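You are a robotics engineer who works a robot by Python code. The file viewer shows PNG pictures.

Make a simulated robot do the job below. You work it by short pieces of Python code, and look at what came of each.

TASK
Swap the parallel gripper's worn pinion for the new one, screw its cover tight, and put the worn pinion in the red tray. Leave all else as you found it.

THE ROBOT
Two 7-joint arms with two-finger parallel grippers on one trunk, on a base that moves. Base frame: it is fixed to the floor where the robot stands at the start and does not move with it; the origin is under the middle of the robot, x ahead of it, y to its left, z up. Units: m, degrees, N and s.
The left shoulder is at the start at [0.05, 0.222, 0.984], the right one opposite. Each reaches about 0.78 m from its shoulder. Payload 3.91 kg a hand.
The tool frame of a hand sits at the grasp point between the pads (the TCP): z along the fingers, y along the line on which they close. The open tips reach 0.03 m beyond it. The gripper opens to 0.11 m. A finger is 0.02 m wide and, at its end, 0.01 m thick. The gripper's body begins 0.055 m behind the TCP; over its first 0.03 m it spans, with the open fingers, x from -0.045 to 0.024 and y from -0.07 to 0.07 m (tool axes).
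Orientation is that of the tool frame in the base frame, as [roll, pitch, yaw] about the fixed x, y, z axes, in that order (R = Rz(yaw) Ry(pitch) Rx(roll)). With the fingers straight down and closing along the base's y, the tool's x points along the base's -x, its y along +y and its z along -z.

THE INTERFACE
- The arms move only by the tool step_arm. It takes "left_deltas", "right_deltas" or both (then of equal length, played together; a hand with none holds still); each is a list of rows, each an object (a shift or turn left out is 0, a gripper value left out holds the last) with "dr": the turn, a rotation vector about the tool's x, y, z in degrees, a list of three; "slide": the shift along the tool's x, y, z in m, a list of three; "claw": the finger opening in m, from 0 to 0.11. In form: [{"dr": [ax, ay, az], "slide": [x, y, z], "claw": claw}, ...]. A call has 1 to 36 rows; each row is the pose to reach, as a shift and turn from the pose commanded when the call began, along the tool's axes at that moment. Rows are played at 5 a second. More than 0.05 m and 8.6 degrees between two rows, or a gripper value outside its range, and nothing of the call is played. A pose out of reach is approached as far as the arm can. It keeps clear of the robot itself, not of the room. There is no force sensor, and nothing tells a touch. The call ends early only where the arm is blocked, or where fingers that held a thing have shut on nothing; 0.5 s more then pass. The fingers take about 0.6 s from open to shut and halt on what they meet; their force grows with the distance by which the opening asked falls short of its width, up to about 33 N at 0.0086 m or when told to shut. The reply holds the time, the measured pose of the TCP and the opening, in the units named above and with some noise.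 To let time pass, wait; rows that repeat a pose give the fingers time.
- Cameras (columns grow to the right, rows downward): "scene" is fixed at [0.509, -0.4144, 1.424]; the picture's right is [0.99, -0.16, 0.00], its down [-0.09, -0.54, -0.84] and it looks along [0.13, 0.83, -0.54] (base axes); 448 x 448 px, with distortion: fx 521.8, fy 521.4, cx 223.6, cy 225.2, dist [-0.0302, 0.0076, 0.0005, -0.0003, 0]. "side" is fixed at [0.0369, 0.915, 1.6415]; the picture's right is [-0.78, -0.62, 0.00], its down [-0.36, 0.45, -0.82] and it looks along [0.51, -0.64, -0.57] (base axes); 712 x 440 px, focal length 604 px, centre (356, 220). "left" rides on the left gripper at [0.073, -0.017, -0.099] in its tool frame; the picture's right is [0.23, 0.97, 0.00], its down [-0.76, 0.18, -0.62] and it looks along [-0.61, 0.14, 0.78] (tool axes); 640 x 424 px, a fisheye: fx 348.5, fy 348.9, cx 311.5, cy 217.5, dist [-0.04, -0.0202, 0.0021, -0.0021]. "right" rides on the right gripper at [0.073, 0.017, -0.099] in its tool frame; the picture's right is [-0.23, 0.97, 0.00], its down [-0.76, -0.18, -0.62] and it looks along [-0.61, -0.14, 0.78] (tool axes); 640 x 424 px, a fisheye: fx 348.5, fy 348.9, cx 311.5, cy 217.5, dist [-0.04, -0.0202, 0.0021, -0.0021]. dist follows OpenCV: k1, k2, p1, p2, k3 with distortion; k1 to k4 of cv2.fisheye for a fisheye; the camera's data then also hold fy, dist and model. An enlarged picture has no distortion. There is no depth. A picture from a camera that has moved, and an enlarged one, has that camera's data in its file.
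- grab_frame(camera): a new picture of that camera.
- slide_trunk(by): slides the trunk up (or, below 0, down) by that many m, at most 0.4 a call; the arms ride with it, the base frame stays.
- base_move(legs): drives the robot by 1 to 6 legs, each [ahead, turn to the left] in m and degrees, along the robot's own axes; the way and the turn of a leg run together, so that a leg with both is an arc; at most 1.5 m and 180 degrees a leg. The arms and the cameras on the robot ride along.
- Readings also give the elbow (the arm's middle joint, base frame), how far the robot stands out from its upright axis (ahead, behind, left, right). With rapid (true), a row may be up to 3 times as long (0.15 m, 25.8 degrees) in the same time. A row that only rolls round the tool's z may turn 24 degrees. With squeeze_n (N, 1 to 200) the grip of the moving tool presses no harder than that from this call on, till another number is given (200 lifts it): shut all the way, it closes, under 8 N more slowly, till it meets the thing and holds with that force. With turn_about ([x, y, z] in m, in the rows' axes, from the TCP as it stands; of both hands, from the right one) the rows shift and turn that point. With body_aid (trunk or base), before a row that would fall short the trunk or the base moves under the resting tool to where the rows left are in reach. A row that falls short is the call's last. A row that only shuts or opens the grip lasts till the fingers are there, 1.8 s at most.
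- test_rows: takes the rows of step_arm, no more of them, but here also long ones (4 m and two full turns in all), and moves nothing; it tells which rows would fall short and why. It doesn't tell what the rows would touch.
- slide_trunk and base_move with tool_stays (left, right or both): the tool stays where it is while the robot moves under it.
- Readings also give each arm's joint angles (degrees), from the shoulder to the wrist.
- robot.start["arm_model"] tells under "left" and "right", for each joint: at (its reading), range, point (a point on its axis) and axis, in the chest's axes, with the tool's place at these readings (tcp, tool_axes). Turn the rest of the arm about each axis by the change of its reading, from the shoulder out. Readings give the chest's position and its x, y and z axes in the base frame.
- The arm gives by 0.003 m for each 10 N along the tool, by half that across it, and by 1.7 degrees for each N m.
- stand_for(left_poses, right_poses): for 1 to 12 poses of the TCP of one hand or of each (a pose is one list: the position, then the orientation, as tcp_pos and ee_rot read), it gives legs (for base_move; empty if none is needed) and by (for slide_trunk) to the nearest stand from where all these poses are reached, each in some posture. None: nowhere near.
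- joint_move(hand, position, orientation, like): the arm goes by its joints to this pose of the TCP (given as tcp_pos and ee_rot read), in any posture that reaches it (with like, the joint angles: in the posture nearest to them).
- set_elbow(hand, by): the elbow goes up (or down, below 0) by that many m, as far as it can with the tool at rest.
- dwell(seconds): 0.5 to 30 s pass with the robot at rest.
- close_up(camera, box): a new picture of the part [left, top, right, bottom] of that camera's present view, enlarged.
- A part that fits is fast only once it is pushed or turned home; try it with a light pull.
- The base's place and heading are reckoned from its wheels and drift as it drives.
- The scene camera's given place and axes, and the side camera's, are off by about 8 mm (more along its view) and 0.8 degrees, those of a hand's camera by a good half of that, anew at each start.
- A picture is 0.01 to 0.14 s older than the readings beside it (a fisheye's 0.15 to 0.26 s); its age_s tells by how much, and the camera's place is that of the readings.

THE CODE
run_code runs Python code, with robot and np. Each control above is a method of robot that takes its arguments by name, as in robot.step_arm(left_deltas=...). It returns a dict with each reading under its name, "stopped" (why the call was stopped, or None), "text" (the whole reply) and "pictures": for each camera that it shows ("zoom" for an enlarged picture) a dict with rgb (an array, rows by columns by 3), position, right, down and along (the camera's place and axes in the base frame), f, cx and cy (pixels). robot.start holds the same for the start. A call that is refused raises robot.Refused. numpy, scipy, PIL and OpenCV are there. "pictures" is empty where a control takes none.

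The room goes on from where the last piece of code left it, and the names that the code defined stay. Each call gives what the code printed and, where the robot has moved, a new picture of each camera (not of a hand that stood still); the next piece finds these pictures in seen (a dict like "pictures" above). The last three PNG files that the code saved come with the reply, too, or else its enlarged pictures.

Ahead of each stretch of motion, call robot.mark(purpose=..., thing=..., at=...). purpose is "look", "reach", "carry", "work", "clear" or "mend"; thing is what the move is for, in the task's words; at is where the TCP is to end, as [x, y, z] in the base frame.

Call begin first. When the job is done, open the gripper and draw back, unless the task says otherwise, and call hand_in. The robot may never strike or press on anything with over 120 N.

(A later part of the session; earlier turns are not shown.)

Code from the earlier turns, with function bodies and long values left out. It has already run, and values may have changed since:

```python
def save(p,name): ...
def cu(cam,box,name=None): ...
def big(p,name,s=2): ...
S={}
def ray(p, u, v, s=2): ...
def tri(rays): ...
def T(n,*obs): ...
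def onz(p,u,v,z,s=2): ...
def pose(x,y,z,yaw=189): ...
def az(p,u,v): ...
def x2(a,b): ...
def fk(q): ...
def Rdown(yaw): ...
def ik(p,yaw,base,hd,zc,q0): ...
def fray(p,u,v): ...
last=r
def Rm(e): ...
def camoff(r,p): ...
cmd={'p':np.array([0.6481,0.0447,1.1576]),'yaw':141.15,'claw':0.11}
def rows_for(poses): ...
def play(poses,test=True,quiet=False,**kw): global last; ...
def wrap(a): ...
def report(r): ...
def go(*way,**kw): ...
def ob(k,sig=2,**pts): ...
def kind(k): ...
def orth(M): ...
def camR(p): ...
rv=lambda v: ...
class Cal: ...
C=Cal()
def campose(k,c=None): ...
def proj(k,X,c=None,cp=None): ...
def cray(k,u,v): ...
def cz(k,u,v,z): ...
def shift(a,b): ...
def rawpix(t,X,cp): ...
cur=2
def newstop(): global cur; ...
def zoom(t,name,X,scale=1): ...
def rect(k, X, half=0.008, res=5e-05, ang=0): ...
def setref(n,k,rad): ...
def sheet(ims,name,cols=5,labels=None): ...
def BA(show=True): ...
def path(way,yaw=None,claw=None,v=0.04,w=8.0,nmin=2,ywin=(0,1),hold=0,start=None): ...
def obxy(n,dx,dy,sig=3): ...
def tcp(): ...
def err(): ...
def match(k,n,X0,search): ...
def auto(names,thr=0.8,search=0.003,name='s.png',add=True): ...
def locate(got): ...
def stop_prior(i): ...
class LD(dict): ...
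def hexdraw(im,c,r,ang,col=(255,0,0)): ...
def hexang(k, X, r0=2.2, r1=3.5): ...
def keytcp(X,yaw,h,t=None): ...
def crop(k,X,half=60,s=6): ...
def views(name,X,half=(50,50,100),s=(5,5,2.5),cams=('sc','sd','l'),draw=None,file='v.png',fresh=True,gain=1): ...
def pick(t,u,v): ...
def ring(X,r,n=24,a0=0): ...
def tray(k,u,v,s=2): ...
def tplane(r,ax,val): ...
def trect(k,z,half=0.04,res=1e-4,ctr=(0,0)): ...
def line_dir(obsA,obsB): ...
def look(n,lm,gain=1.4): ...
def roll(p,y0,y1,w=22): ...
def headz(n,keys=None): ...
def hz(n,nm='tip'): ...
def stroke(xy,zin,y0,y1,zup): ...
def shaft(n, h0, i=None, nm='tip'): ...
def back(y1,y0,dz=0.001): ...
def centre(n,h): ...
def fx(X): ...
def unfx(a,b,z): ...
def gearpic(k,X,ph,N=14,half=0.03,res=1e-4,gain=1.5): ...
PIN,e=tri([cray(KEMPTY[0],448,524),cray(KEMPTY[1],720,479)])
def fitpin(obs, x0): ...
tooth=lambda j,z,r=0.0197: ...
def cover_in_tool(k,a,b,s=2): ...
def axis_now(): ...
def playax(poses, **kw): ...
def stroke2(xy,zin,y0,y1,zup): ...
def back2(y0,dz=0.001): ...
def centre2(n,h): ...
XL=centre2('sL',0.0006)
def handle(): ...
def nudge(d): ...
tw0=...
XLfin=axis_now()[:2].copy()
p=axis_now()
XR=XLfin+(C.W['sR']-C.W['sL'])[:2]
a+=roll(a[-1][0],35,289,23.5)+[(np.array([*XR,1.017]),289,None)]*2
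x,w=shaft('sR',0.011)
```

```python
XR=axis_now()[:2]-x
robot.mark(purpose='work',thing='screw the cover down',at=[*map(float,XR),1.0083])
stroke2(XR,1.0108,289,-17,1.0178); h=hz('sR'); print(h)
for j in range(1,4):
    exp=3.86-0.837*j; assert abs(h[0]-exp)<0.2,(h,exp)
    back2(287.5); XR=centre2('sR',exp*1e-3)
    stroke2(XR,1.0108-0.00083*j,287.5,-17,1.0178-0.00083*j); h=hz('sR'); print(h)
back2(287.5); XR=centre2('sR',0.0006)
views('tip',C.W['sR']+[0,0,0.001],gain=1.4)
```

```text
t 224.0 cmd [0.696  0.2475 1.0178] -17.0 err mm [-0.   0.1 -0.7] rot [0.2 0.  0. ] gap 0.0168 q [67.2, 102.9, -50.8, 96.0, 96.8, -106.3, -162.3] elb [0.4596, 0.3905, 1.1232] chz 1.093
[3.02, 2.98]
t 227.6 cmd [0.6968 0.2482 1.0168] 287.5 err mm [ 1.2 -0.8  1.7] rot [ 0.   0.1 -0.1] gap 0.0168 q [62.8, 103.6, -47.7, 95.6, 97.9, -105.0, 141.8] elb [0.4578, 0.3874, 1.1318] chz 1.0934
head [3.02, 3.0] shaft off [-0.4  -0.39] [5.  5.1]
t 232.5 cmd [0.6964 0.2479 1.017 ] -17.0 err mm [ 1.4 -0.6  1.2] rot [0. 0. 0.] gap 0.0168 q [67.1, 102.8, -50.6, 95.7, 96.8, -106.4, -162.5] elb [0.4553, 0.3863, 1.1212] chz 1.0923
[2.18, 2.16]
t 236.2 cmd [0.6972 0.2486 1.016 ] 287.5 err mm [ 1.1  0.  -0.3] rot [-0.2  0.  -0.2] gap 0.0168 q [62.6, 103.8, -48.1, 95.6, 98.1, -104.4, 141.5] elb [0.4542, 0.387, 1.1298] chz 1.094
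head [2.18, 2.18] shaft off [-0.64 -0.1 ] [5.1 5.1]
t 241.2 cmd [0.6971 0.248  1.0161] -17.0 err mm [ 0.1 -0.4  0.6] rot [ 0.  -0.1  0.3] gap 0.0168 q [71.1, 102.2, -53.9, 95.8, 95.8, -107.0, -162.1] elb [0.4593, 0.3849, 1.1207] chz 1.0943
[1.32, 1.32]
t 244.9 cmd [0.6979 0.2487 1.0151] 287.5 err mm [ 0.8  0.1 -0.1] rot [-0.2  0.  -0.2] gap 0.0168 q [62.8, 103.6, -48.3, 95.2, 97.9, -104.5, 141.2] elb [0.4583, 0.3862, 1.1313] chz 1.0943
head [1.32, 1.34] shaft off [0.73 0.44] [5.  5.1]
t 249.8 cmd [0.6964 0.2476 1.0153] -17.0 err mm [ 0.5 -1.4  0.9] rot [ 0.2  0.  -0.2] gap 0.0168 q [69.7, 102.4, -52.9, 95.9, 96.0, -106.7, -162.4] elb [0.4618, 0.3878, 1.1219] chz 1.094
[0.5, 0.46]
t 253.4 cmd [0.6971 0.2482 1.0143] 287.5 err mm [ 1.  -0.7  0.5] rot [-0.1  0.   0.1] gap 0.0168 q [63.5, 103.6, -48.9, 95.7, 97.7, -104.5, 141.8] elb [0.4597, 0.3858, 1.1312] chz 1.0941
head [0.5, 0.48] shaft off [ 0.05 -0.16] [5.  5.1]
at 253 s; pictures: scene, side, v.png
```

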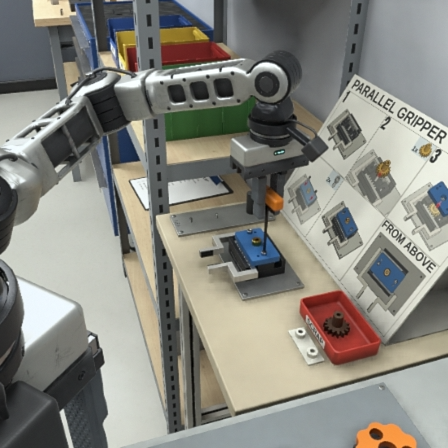

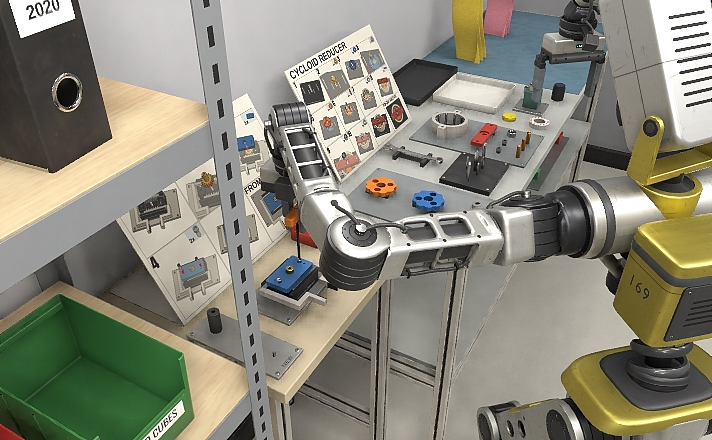

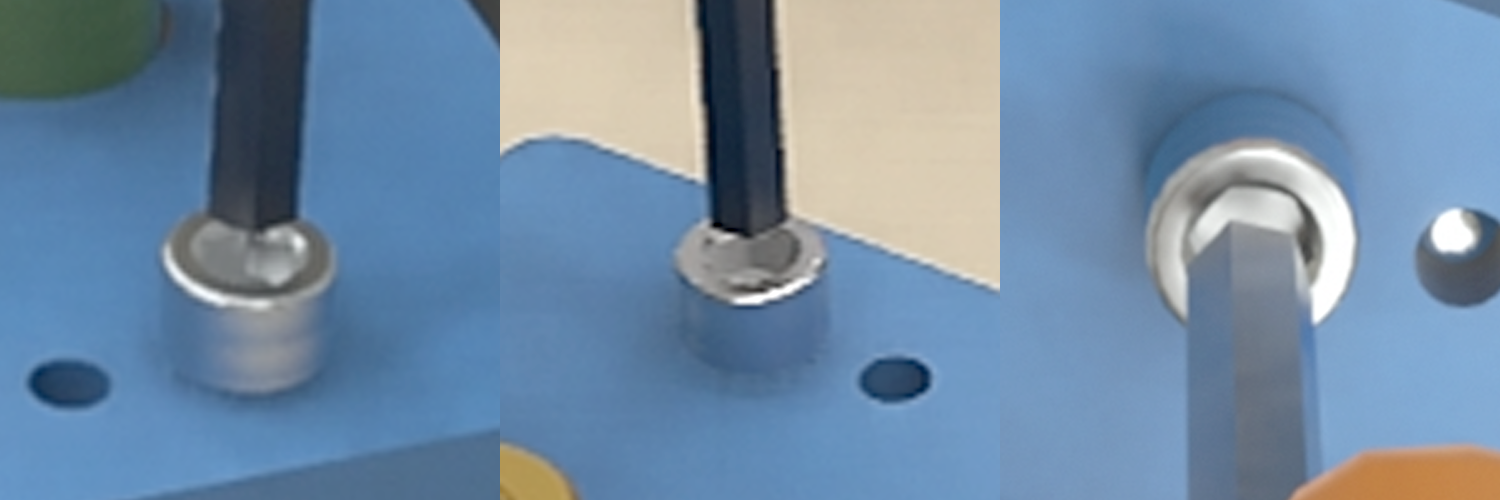

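```python
robot.mark(purpose='work',thing='screw the cover tight',at=[*map(float,XR),1.0064])
z=cmd['p'][2]; zin=1.0064; P_=lambda z:np.array([*XR,z])
a=[(P_(z-0.0003),287.5,None),(P_(z+(zin-z)*0.4),287.5,None),(P_(z+(zin-z)*0.8),287.5,None),(P_(zin),287.5,None)]+roll(P_(zin),287.5,60,23.5)+[(P_(zin),yy,None) for yy in (48,38,30,24,20,20)]
r=playax(a); print(hz('sR')); handle(); ims=[S[f'l{cur}_hand']['rgb']]
for d in (12,10,10,10):
    if last['left_finger_gap']>0.0172: break
    lag,gap=nudge(d); print(hz('sR'))
handle(); ims.append(S[f'l{cur}_hand']['rgb']); sheet(ims,'a.png')
views('tip',C.W['sR']+[0,0,0.001],gain=1.4)
```

```text
t 258.2 cmd [0.6963 0.247  1.0064] 20.0 err mm [0.4 0.9 1.3] rot [-0.1 -0.4  0. ] gap 0.0168 q [69.6, 103.4, -54.6, 97.0, 96.4, -104.4, -125.2] elb [0.4539, 0.3878, 1.1229] chz 1.0937
[-0.18, -0.12]
t 258.9 cmd [0.6962 0.2473 1.0064] 8.0 err mm [0.4 0.9 1.3] rot [-0.1 -0.4  0.2] gap 0.0168 q [69.5, 103.4, -54.6, 97.0, 96.5, -104.3, -137.0] elb [0.4548, 0.3897, 1.1243] chz 1.0938
[-0.2, -0.14]
t 259.6 cmd [0.6962 0.2475 1.0064] -2.0 err mm [ 0.3 -0.3  2.7] rot [-0.1 -0.2  0.4] gap 0.0168 q [69.4, 103.2, -54.4, 96.5, 96.5, -104.6, -147.0] elb [0.4589, 0.3886, 1.1202] chz 1.0937
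[-0.2, -0.14]
t 260.3 cmd [0.6963 0.2476 1.0064] -12.0 err mm [ 0.1 -0.   2.7] rot [-0.2 -0.2  0.9] gap 0.0169 q [69.3, 103.4, -54.4, 96.5, 96.7, -104.4, -156.8] elb [0.4569, 0.3899, 1.1215] chz 1.0937
[-0.2, -0.14]
t 260.9 cmd [0.6963 0.2478 1.0064] -22.0 err mm [ 0.3 -0.2  2.7] rot [ 0.  -0.1  1.3] gap 0.0169 q [69.1, 103.3, -54.3, 96.5, 96.5, -104.5, -166.3] elb [0.4569, 0.3899, 1.1215] chz 1.0937
[-0.2, -0.16]
at 261 s; pictures: scene, left, side, a.png, v.png
```

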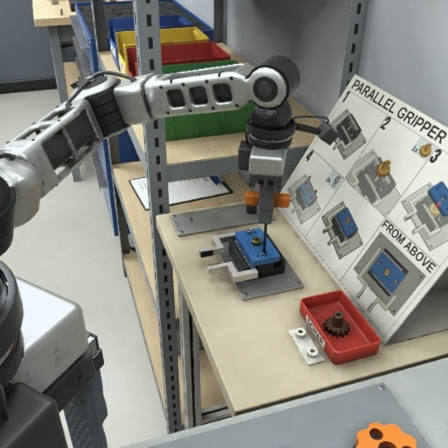

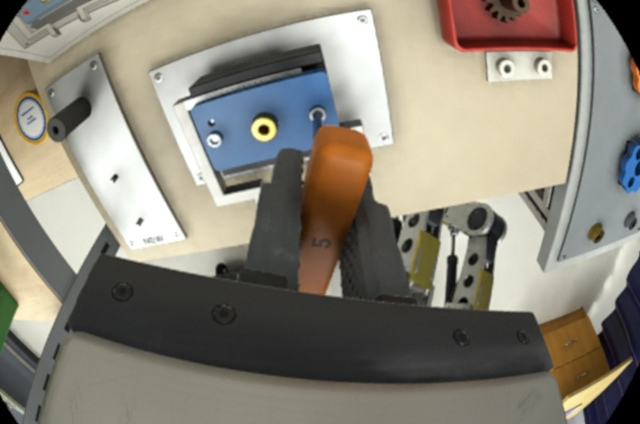

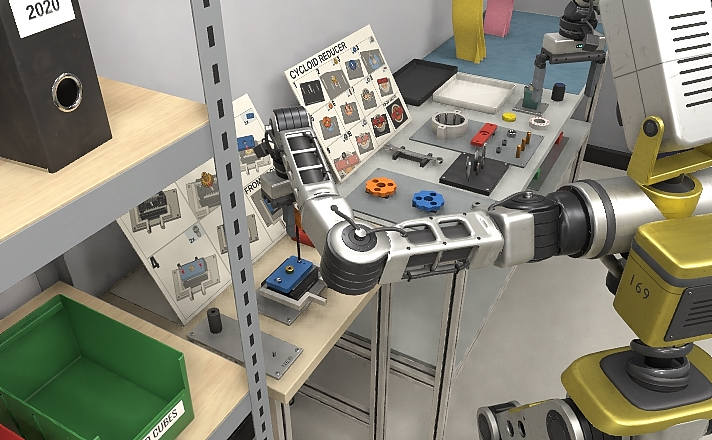

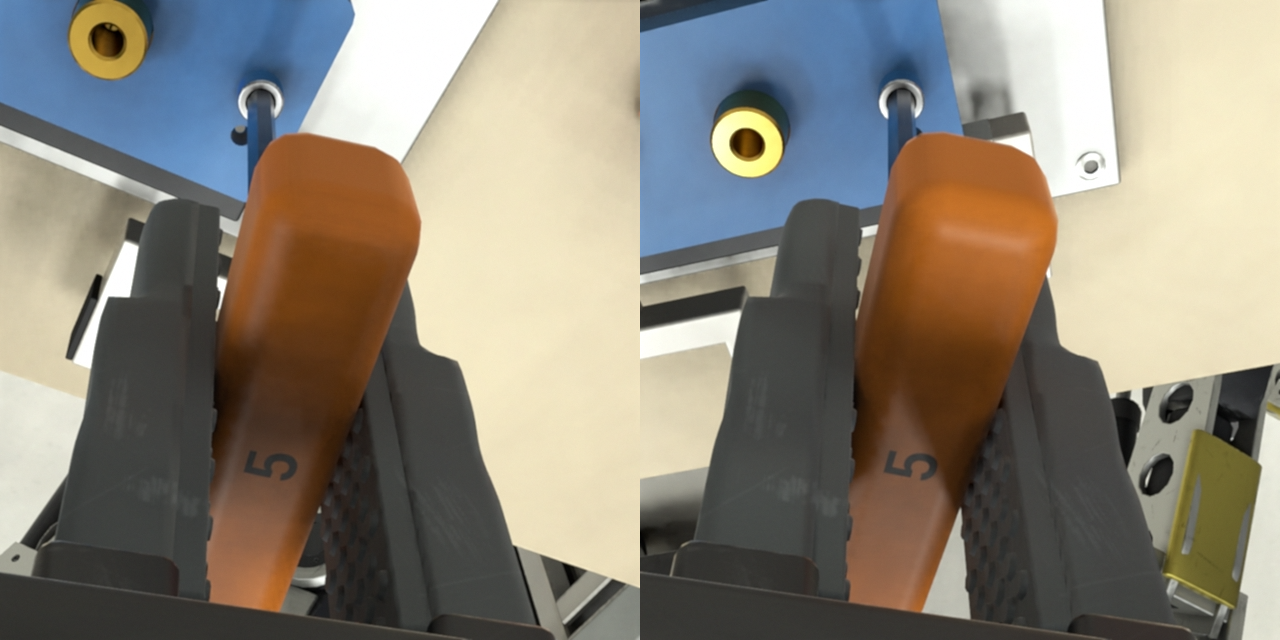

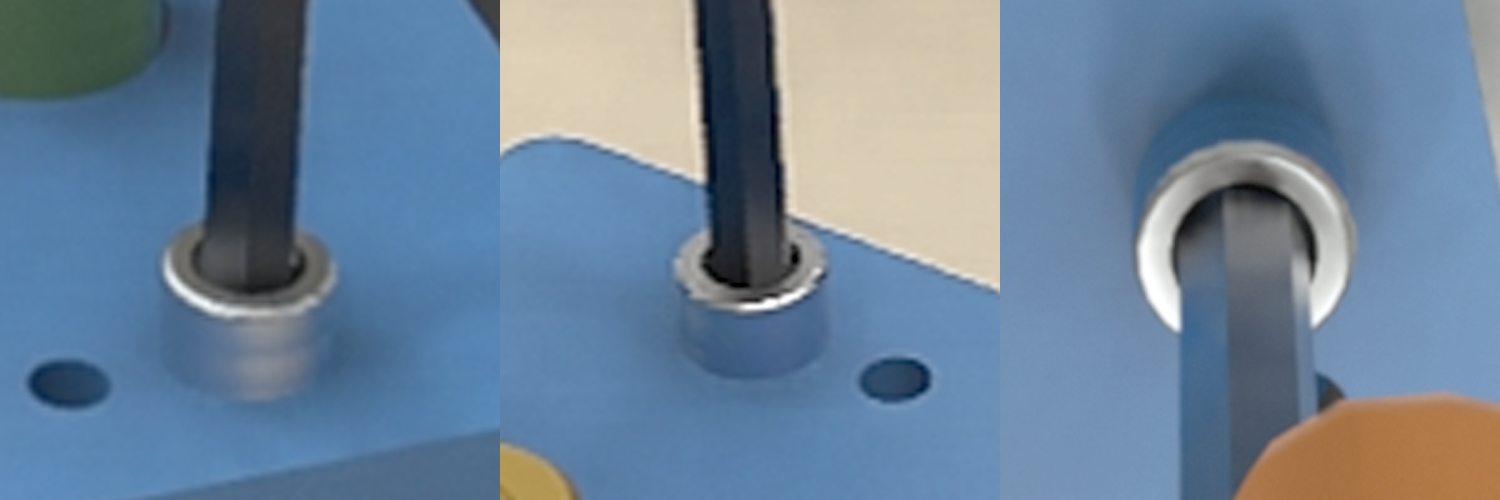

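```python
p=axis_now()
robot.mark(purpose='work',thing='screw the cover tight',at=list(map(float,p)))
a=[(p,-16.5,None),(p+[0,0,0.003],-16,None),(p+[0,0,0.0075],-16,None),(p+[0,0,0.0085],-12,None)]
a+=roll(a[-1][0],-12,44,23.5)+[(p+[0,0,0.0078],44,None)]*2
playax(a); XR=centre2('sR',0)
g=auto(['dL','fFR','fFL'],thr=0.7,name=None); locate(g)
ims=[]
for n in ['sL','sR']:
    X=C.W[n]; k=zoom('l',n+'hex',X); b,im=hexang(k,X); print(n,b); ims.append(im)
sheet(ims,'a.png')
```

```text
t 262.8 cmd [0.6965 0.2466 1.0142] 44.0 err mm [ 0.8 -0.9  0. ] rot [ 0.1 -0.1  0. ] gap 0.0168 q [69.3, 102.4, -52.6, 96.1, 96.4, -106.4, -101.1] elb [0.4593, 0.3862, 1.1229] chz 1.0924
head [-0.2, -0.16] shaft off [-0.2  -0.44] [5.  5.1]
dL ncc 0.86 [-0.77  0.13]; fFR ncc 0.58 [0.61 1.41]; fFL out of view

seen - read: mm [ 0.69 -0.12 -0.13] deg [-0.   -0.01 -0.01] rms 0.09 tcp [0.6976 0.246  1.0141]
sL (np.float64(231.229847958344), np.float64(30.0), np.float64(2.899999999999998))
sR (np.float64(114.30879824744198), np.float64(10.0), np.float64(2.4))
at 263 s; pictures: scene, left, side, a.png
```

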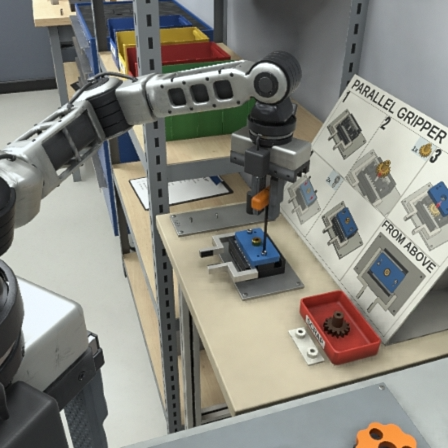

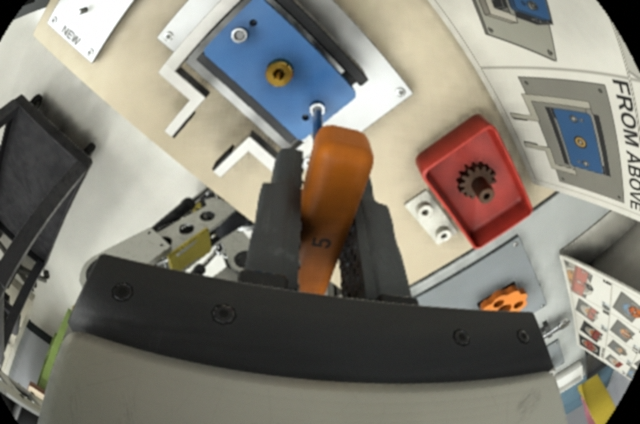

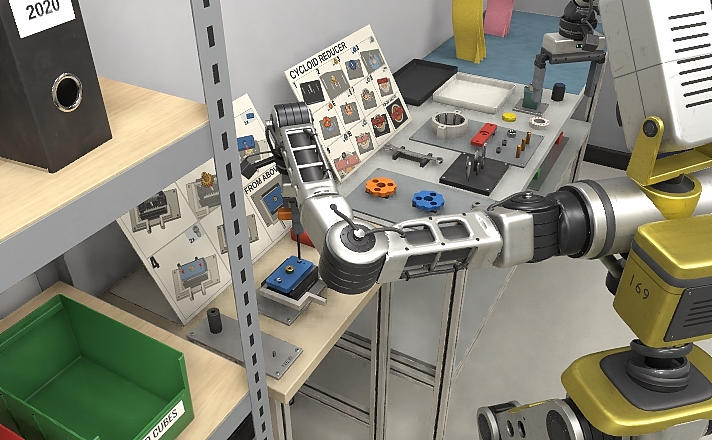

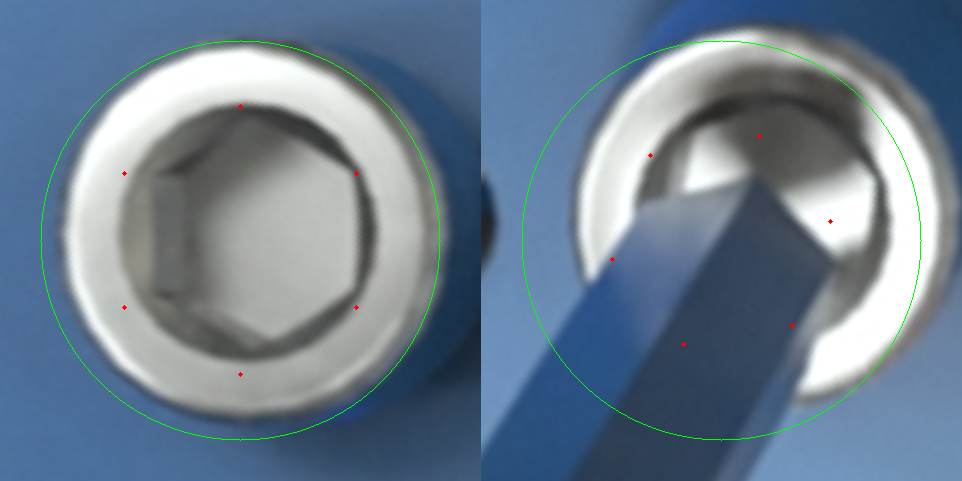

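```python
def seat(xy,y0,zin):
    z=cmd['p'][2]; P_=lambda z:np.array([*xy,z])
    return playax([(P_(z-0.0005),y0+1,None),(P_(z+(zin-z)*0.4),y0+1,None),(P_(z+(zin-z)*0.8),y0,None),(P_(zin),y0-2,None),(P_(zin),y0-5,None),(P_(zin),y0-5,None)])
seat(XR,49,1.007)
newstop(); views('tip',C.W['sR']+[0,0,0.001],gain=1.4,file='a.png')
if err()[2]<0.003:
    for j in range(5):
        lag,gap=nudge(7); print(hz('sR'))
        if gap>=0.0171 or lag>1.9: break
    views('tip',C.W['sR']+[0,0,0.001],gain=1.4)
```

```text
t 264.1 cmd [0.6967 0.2471 1.007 ] 44.0 err mm [ 1.1 -0.7  0.4] rot [-0.2  0.1  0.1] gap 0.0168 q [68.6, 103.2, -53.8, 96.4, 96.8, -104.4, -101.3] elb [0.4552, 0.3872, 1.1221] chz 1.0924
t 264.8 cmd [0.6966 0.2472 1.007 ] 37.0 err mm [ 1.2 -1.   0.4] rot [-0.2 -0.1  1.4] gap 0.0169 q [68.5, 103.2, -53.7, 96.5, 96.7, -104.4, -107.0] elb [0.4552, 0.3872, 1.1221] chz 1.0924
[-0.18, -0.16]
t 265.6 cmd [0.6965 0.2473 1.007 ] 30.0 err mm [ 1.1 -0.8  0.4] rot [-0.3 -0.2  1.7] gap 0.017 q [68.4, 103.4, -53.7, 96.7, 96.8, -104.2, -113.8] elb [0.4552, 0.3872, 1.1221] chz 1.0924
[-0.2, -0.14]
t 266.3 cmd [0.6965 0.2474 1.007 ] 23.0 err mm [ 1.3 -0.6  0.4] rot [-0.2  0.   1.4] gap 0.0171 q [68.4, 103.4, -53.7, 96.4, 96.9, -104.3, -121.2] elb [0.4552, 0.3872, 1.1221] chz 1.0923
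[-0.2, -0.16]
at 266 s; pictures: scene, left, side, a.png, v.png
```

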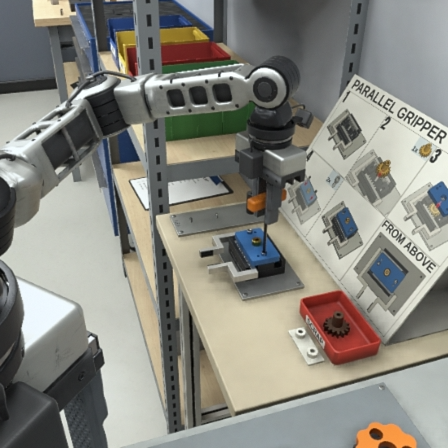

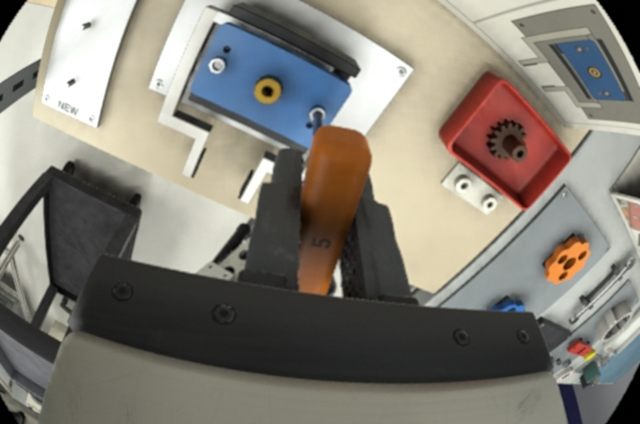

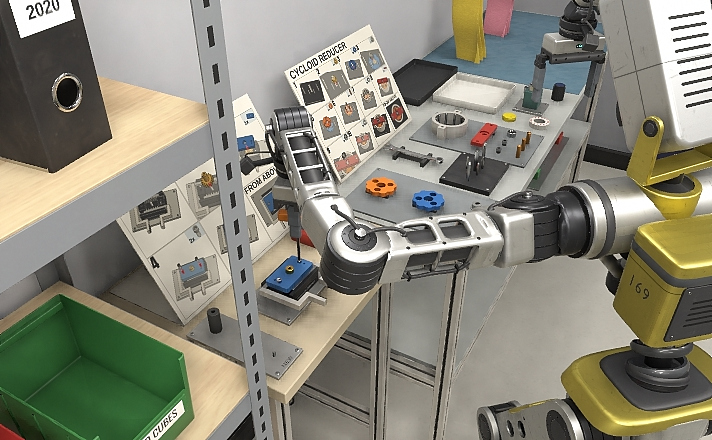

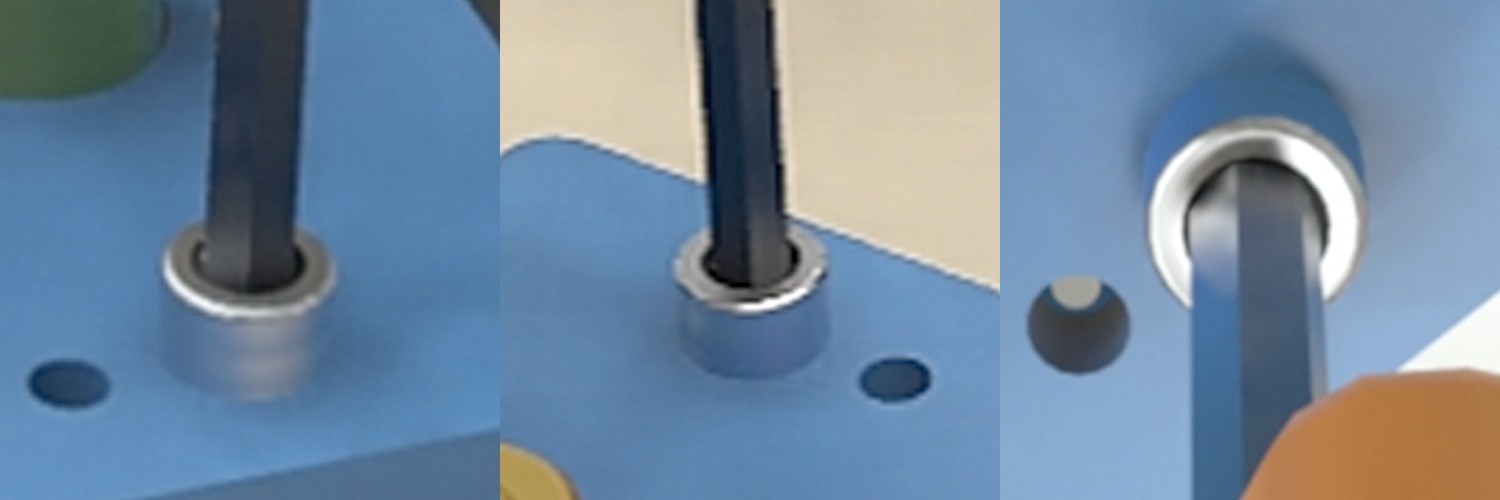

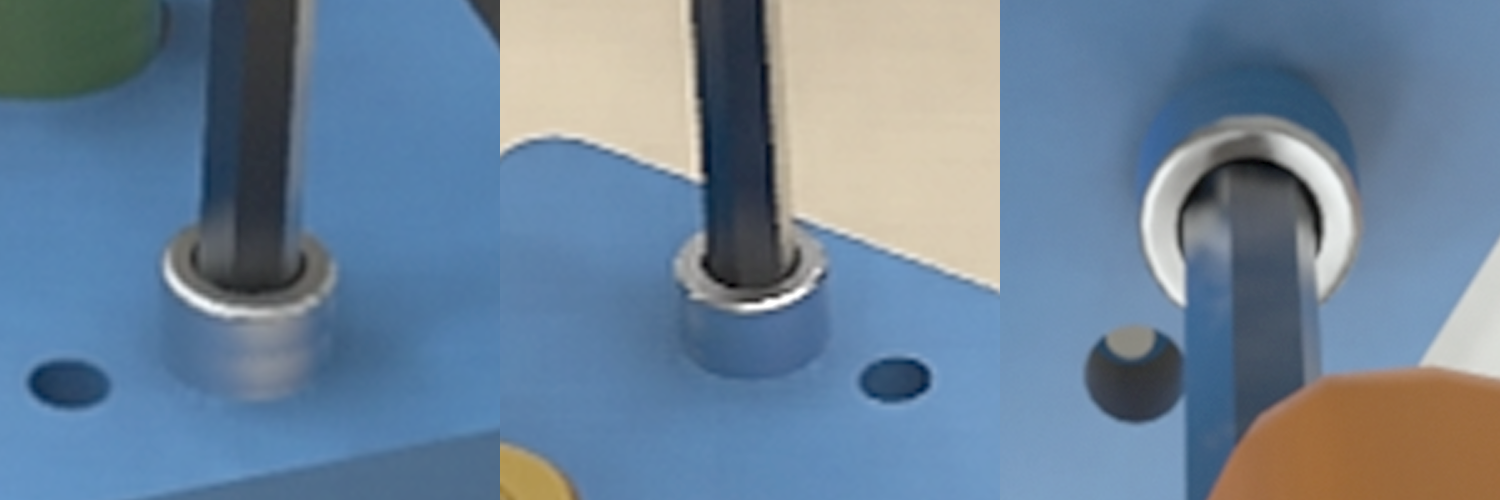

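```python
p=axis_now(); XL=p[:2]+(C.W['sL']-C.W['sR'])[:2]
robot.mark(purpose='carry',thing='hex key to the first cover screw',at=[*map(float,XL),1.0142])
a=[(p,31,None),(p+[0,0,0.002],32,None),(p+[0,0,0.008],32,None)]
a+=path([[p[0]-0.001,p[1]+0.008,1.022],[XL[0]+0.002,XL[1]-0.012,1.023],[*XL,1.018]],yaw=70,start=a[-1][:2],w=8.2)
a+=roll(a[-1][0],70,302,23.5)+[(np.array([*XL,1.0142]),302,None)]*2
r=playax(a); XL=centre2('sL',0)
robot.mark(purpose='work',thing='screw the cover tight',at=[*map(float,XL),1.007])
seat(XL,301,1.007)
newstop(); views('tip',C.W['sL']+[0,0,0.001],gain=1.4,file='a.png')
if err()[2]<0.003:
    for j in range(6):
        lag,gap=nudge(8); print(hz('sL'))
        if gap>=0.0171 or lag>1.9: break
    views('tip',C.W['sL']+[0,0,0.001],gain=1.4)
```

```text
t 271.2 cmd [0.6872 0.3161 1.0142] 302.0 err mm [ 0.4 -0.5  0. ] rot [-0.1  0.3 -0.1] gap 0.017 q [51.2, 116.4, -49.6, 91.5, 106.3, -94.2, 142.5] elb [0.4133, 0.4002, 1.176] chz 1.0941
head [-0.18, -0.2] shaft off [-0.14 -0.04] [4.8 4.9]
t 272.6 cmd [0.6874 0.3162 1.007 ] 296.0 err mm [1.4 0.1 1.7] rot [-0.1 -0.1  0. ] gap 0.017 q [52.1, 116.4, -51.2, 92.0, 106.2, -93.1, 136.6] elb [0.4139, 0.3981, 1.176] chz 1.0941
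t 273.5 cmd [0.6876 0.3162 1.007 ] 288.0 err mm [ 1.2 -0.   1.8] rot [ 0.2 -0.2  0.4] gap 0.0171 q [52.6, 116.2, -51.3, 92.1, 105.8, -93.4, 129.1] elb [0.4118, 0.4008, 1.1751] chz 1.0941
[-0.16, -0.18]
at 273 s; pictures: scene, left, side, a.png, v.png
```

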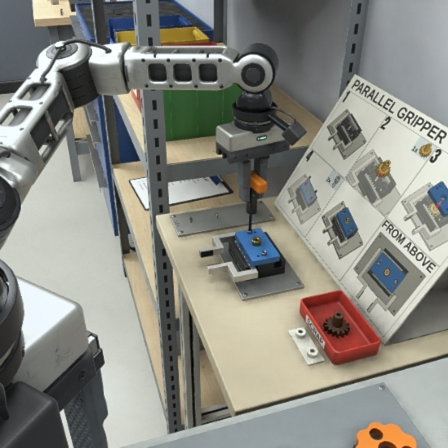

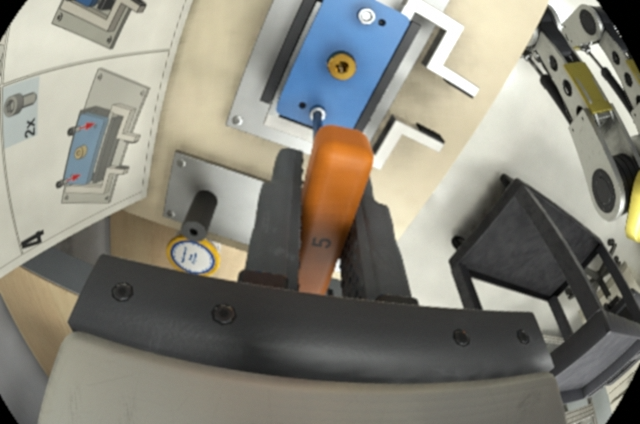

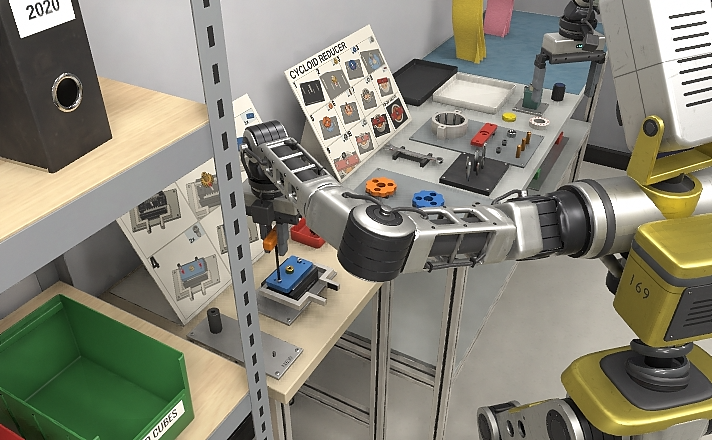

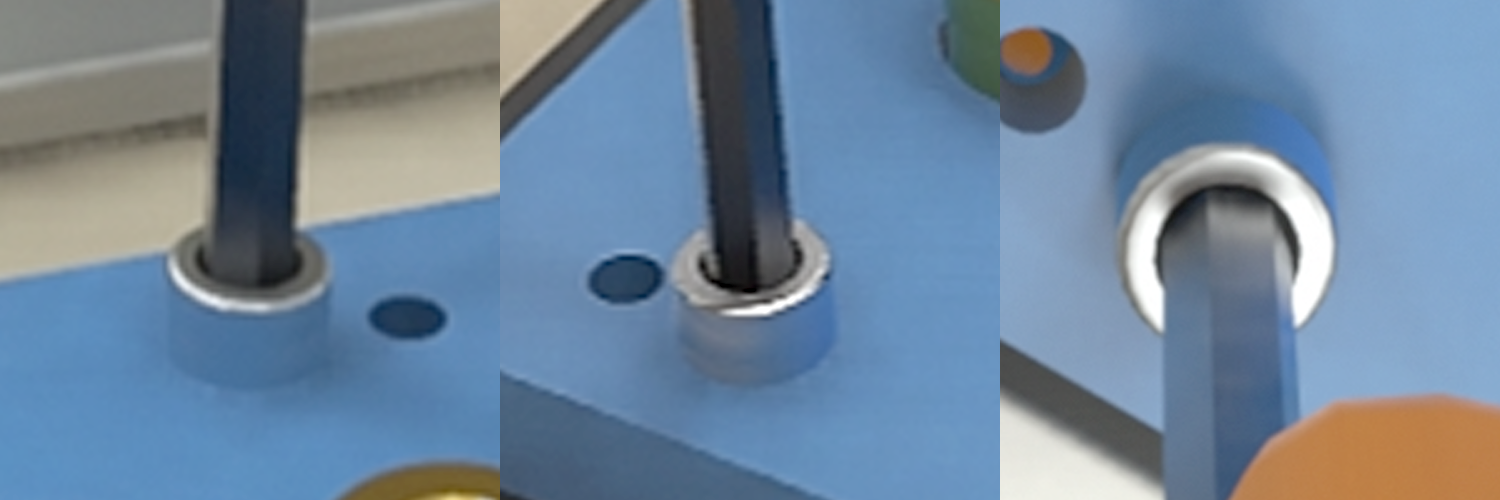

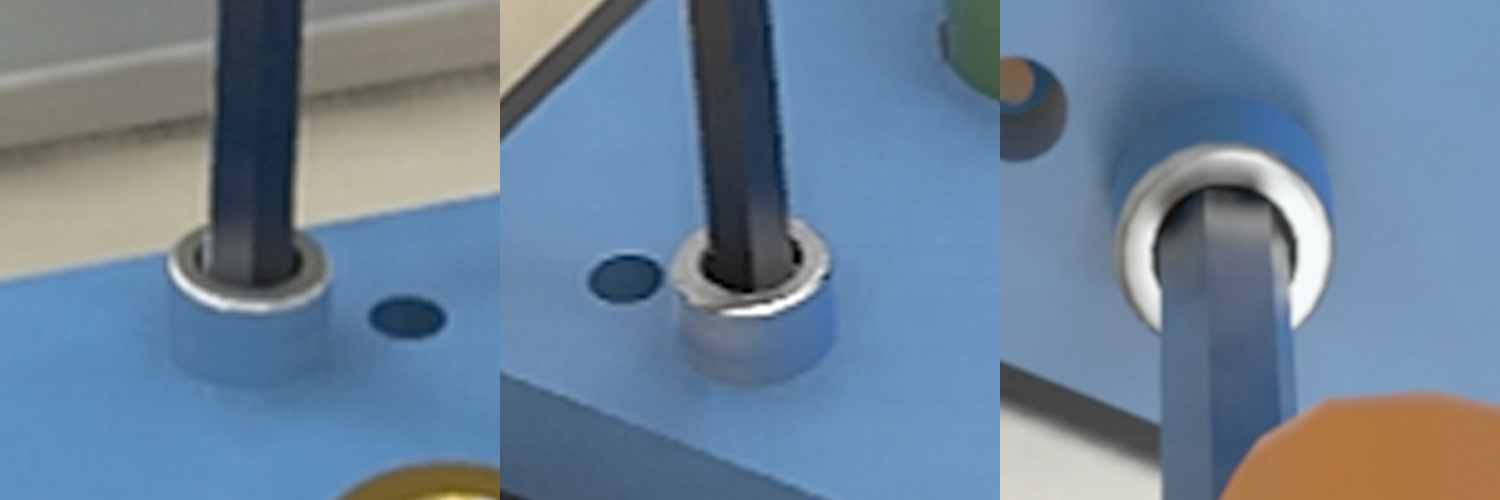

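```python
for j in range(7):
    lag,gap=nudge(10); print(hz('sL'))
    if gap>=0.0173 or lag>=1.5: break
views('tip',C.W['sL']+[0,0,0.001],gain=1.4)
```

```text
t 274.2 cmd [0.6878 0.3162 1.007 ] 278.0 err mm [1.1 0.2 1.8] rot [ 0.2 -0.2  0.3] gap 0.0171 q [53.4, 116.0, -51.7, 92.0, 105.5, -93.6, 119.0] elb [0.4108, 0.4017, 1.1704] chz 1.0941
[-0.18, -0.18]
t 274.9 cmd [0.688  0.3162 1.007 ] 268.0 err mm [1.  0.5 1.8] rot [ 0.2 -0.2  0.5] gap 0.017 q [54.1, 115.8, -52.0, 91.9, 105.2, -93.9, 109.2] elb [0.4131, 0.4003, 1.1685] chz 1.0941
[-0.16, -0.18]
t 275.6 cmd [0.6881 0.3162 1.007 ] 258.0 err mm [1.1 0.5 1.8] rot [ 0.2 -0.1  0.8] gap 0.017 q [54.7, 115.5, -52.1, 91.9, 104.7, -94.4, 99.7] elb [0.414, 0.4002, 1.1723] chz 1.094
[-0.16, -0.2]
t 276.4 cmd [0.6883 0.3161 1.007 ] 248.0 err mm [ 0.9 -0.6  0. ] rot [0.1 0.  0.7] gap 0.0182 q [57.1, 114.6, -52.9, 91.9, 103.3, -95.8, 90.2] elb [0.416, 0.4032, 1.1642] chz 1.0944
[-0.18, -0.2]
at 276 s; pictures: scene, left, side, v.png
```

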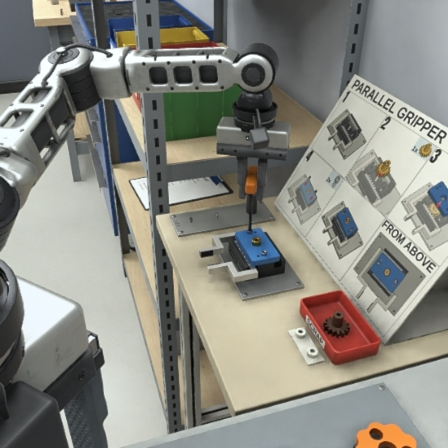

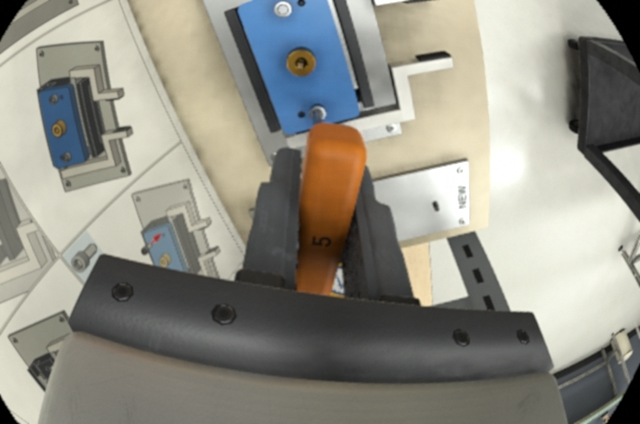

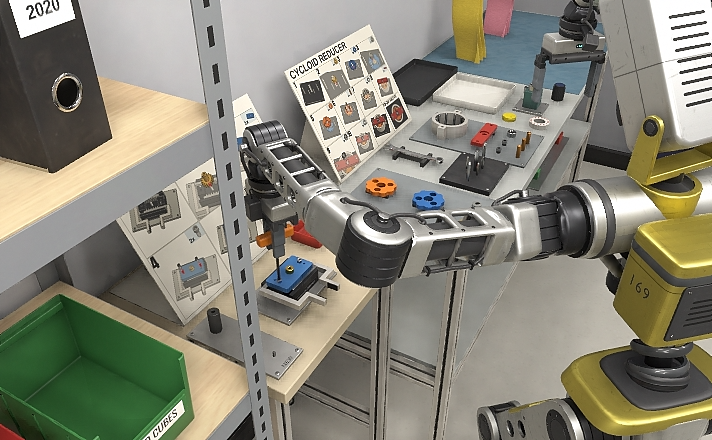

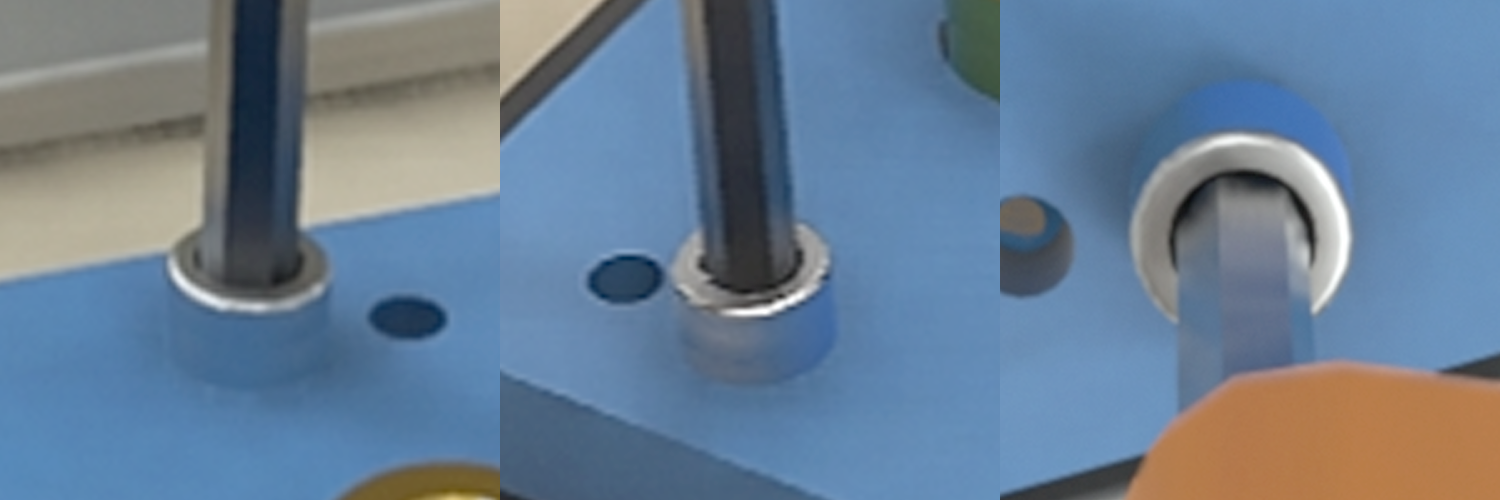

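```python
p=axis_now()
robot.mark(purpose='carry',thing='hex key to its holder',at=[0.721,0.4467,0.967])
r=playax([(p,255,None),(p,261,None),(p+[0,0,0.003],262,None),(p+[0,0,0.011],262,None)])
assert 0.016<r['left_finger_gap']<0.0178
tgt=np.array([0.7205,0.4477,1.018])
r=go([0.692,0.332,1.032],[0.718,0.435,1.031],tgt,yaw=278.5,hold=2,v=0.03)
newstop(); views('tip',C.W['kh']+[0,0,0.004],draw=np.r_[ring(C.W['kh'],0.0035,12),[C.W['kh']+[0,0,h] for h in (0.004,0.008,0.012,0.016)]],gain=1.8)
x,w=shaft('kh',0.013); print(x*1e3,w)
handle(); big(S[f'l{cur}_hand'],'a.png',1)
g=auto(['nNL','nNR','nFR','nFL'],name=None); pp,R=locate(g)
```

```text
t 277.7 cmd [0.6881 0.3162 1.018 ] 262.0 err mm [-0.5 -0.4 -0.6] rot [ 0.   0.  -0.5] gap 0.0168 q [55.5, 114.7, -50.4, 91.2, 103.9, -97.1, 102.7] elb [0.4151, 0.3998, 1.1664] chz 1.0943
t 280.3 cmd [0.7205 0.4477 1.018 ] 278.5 err mm [ 1.5  0.6 -0.3] rot [0.  0.3 0.2] gap 0.0168 q [50.1, 109.2, -48.2, 57.3, 98.2, -99.5, 90.9] elb [0.4437, 0.3891, 1.1593] chz 1.0943
[-0.3999  1.7104] [np.float64(5.0), np.float64(4.8)]
nNL ncc 0.99 [ 0.94 -0.48]; nNR ncc 0.99 [ 0.86 -0.5 ]; nFR ncc 1.00 [ 0.81 -0.22]; nFL ncc 0.98 [ 0.8  -0.34]; 
seen - read: mm [-0.74  0.27  0.08] deg [ 0.01  0.02 -0.04] rms 0.19 tcp [0.7205 0.4483 1.0179]
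at 280 s; pictures: scene, left, side, v.png, a.png
```

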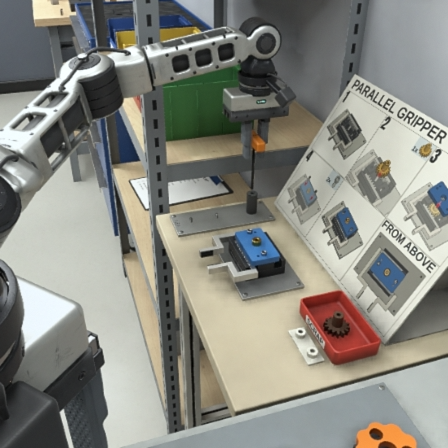

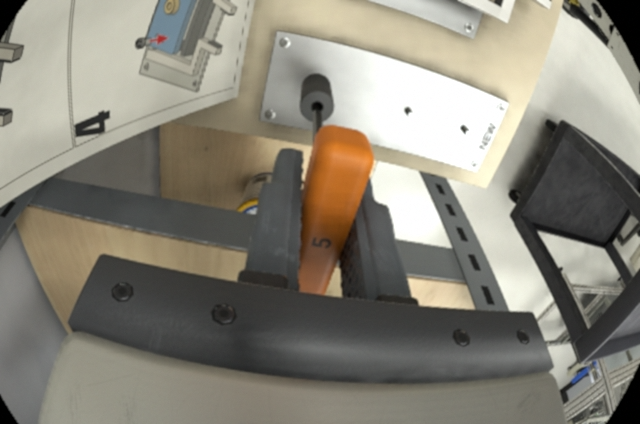

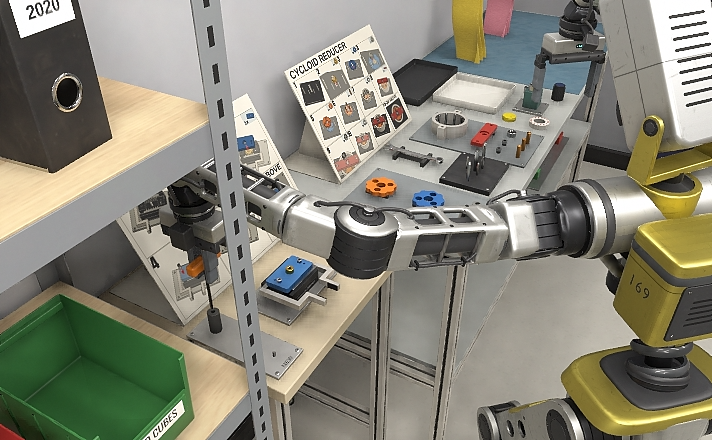

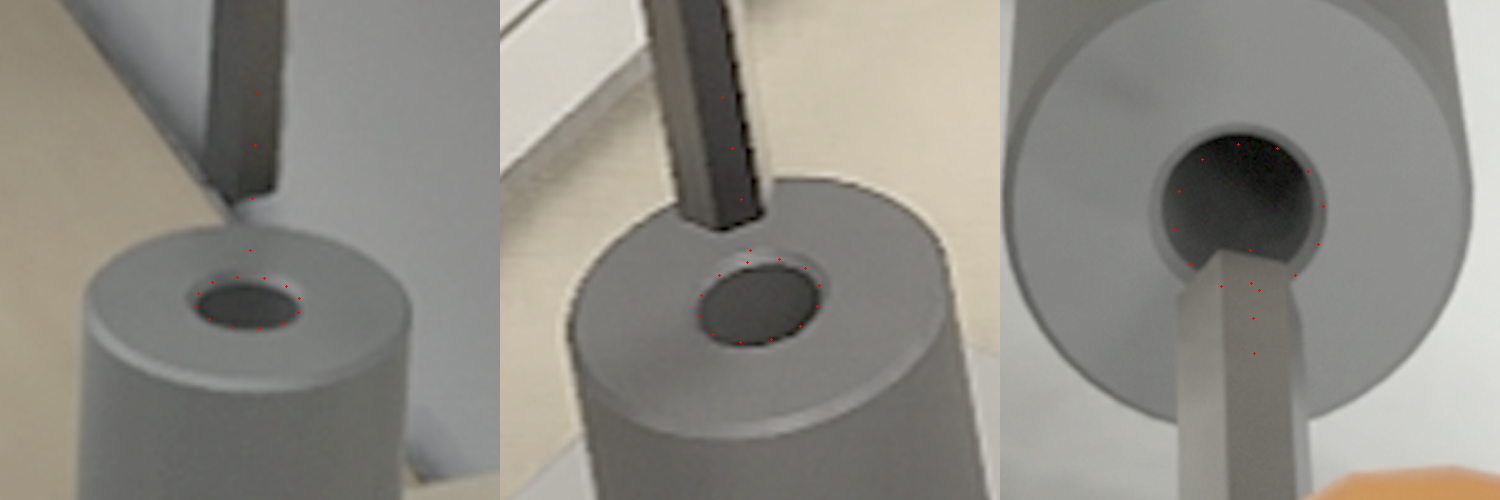

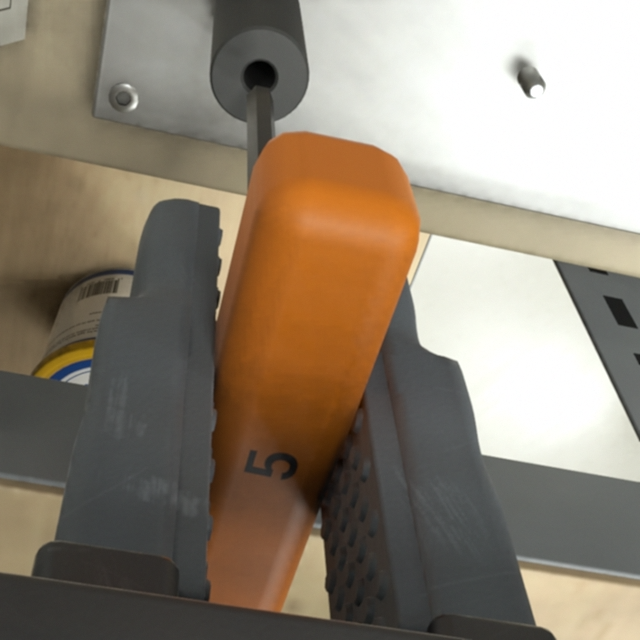

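```python
p=cmd['p']+[0.0004,-0.00155,0]; y=278.5
r=play([(p-[0,0,h],y,None) for h in (0.002,0.006,0.010,0.018,0.030,0.042,0.049,0.0514)])
assert abs(err()[2])<0.003
p=cmd['p'].copy()
robot.mark(purpose='clear',thing='hex key',at=[0.62,0.36,1.08])
r=play([(p,y,0.05)])
r=go(p+[0,0,0.06],[0.70,0.425,1.06],[0.62,0.36,1.08],claw=0.06)
newstop()
k=zoom('sc','fin',PIN,1.0); big(S[k],'a.png'); print(headz('sL',[k]),headz('sR',[k]))
k=zoom('sd','fin',PIN,1.0); print(headz('sL',[k]),headz('sR',[k]))
big(cu('scene',[150,140,400,390]),'b.png'); big(cu('side',[170,240,350,385]),'c.png')
```

```text
t 282.2 cmd [0.7209 0.4461 0.9666] 278.5 err mm [ 0.9 -1.  -0.4] rot [0.  0.3 0.2] gap 0.0168 q [54.4, 109.6, -61.8, 61.4, 102.4, -90.4, 92.3] elb [0.4386, 0.3942, 1.1491] chz 1.0943
t 282.9 cmd [0.7209 0.4461 0.9666] 278.5 err mm [ 0.9 -1.1  0. ] rot [0.  0.3 0.2] gap 0.0495 q [54.3, 109.6, -61.8, 61.5, 102.4, -90.5, 92.3] elb [0.4386, 0.3942, 1.1491] chz 1.0943
t 284.9 cmd [0.62 0.36 1.08] 278.5 err mm [ 0.6 -1.4  1.9] rot [ 0.2  0.2 -0.1] gap 0.0597 q [54.7, 131.3, -48.6, 95.0, 113.6, -100.3, 111.6] elb [0.3434, 0.4088, 1.2104] chz 1.0941
[np.float64(-0.1)] [np.float64(-0.22)]
[np.float64(-0.14)] [np.float64(-0.14)]
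at 285 s; pictures: scene, left, side, a.png, b.png, c.png
```

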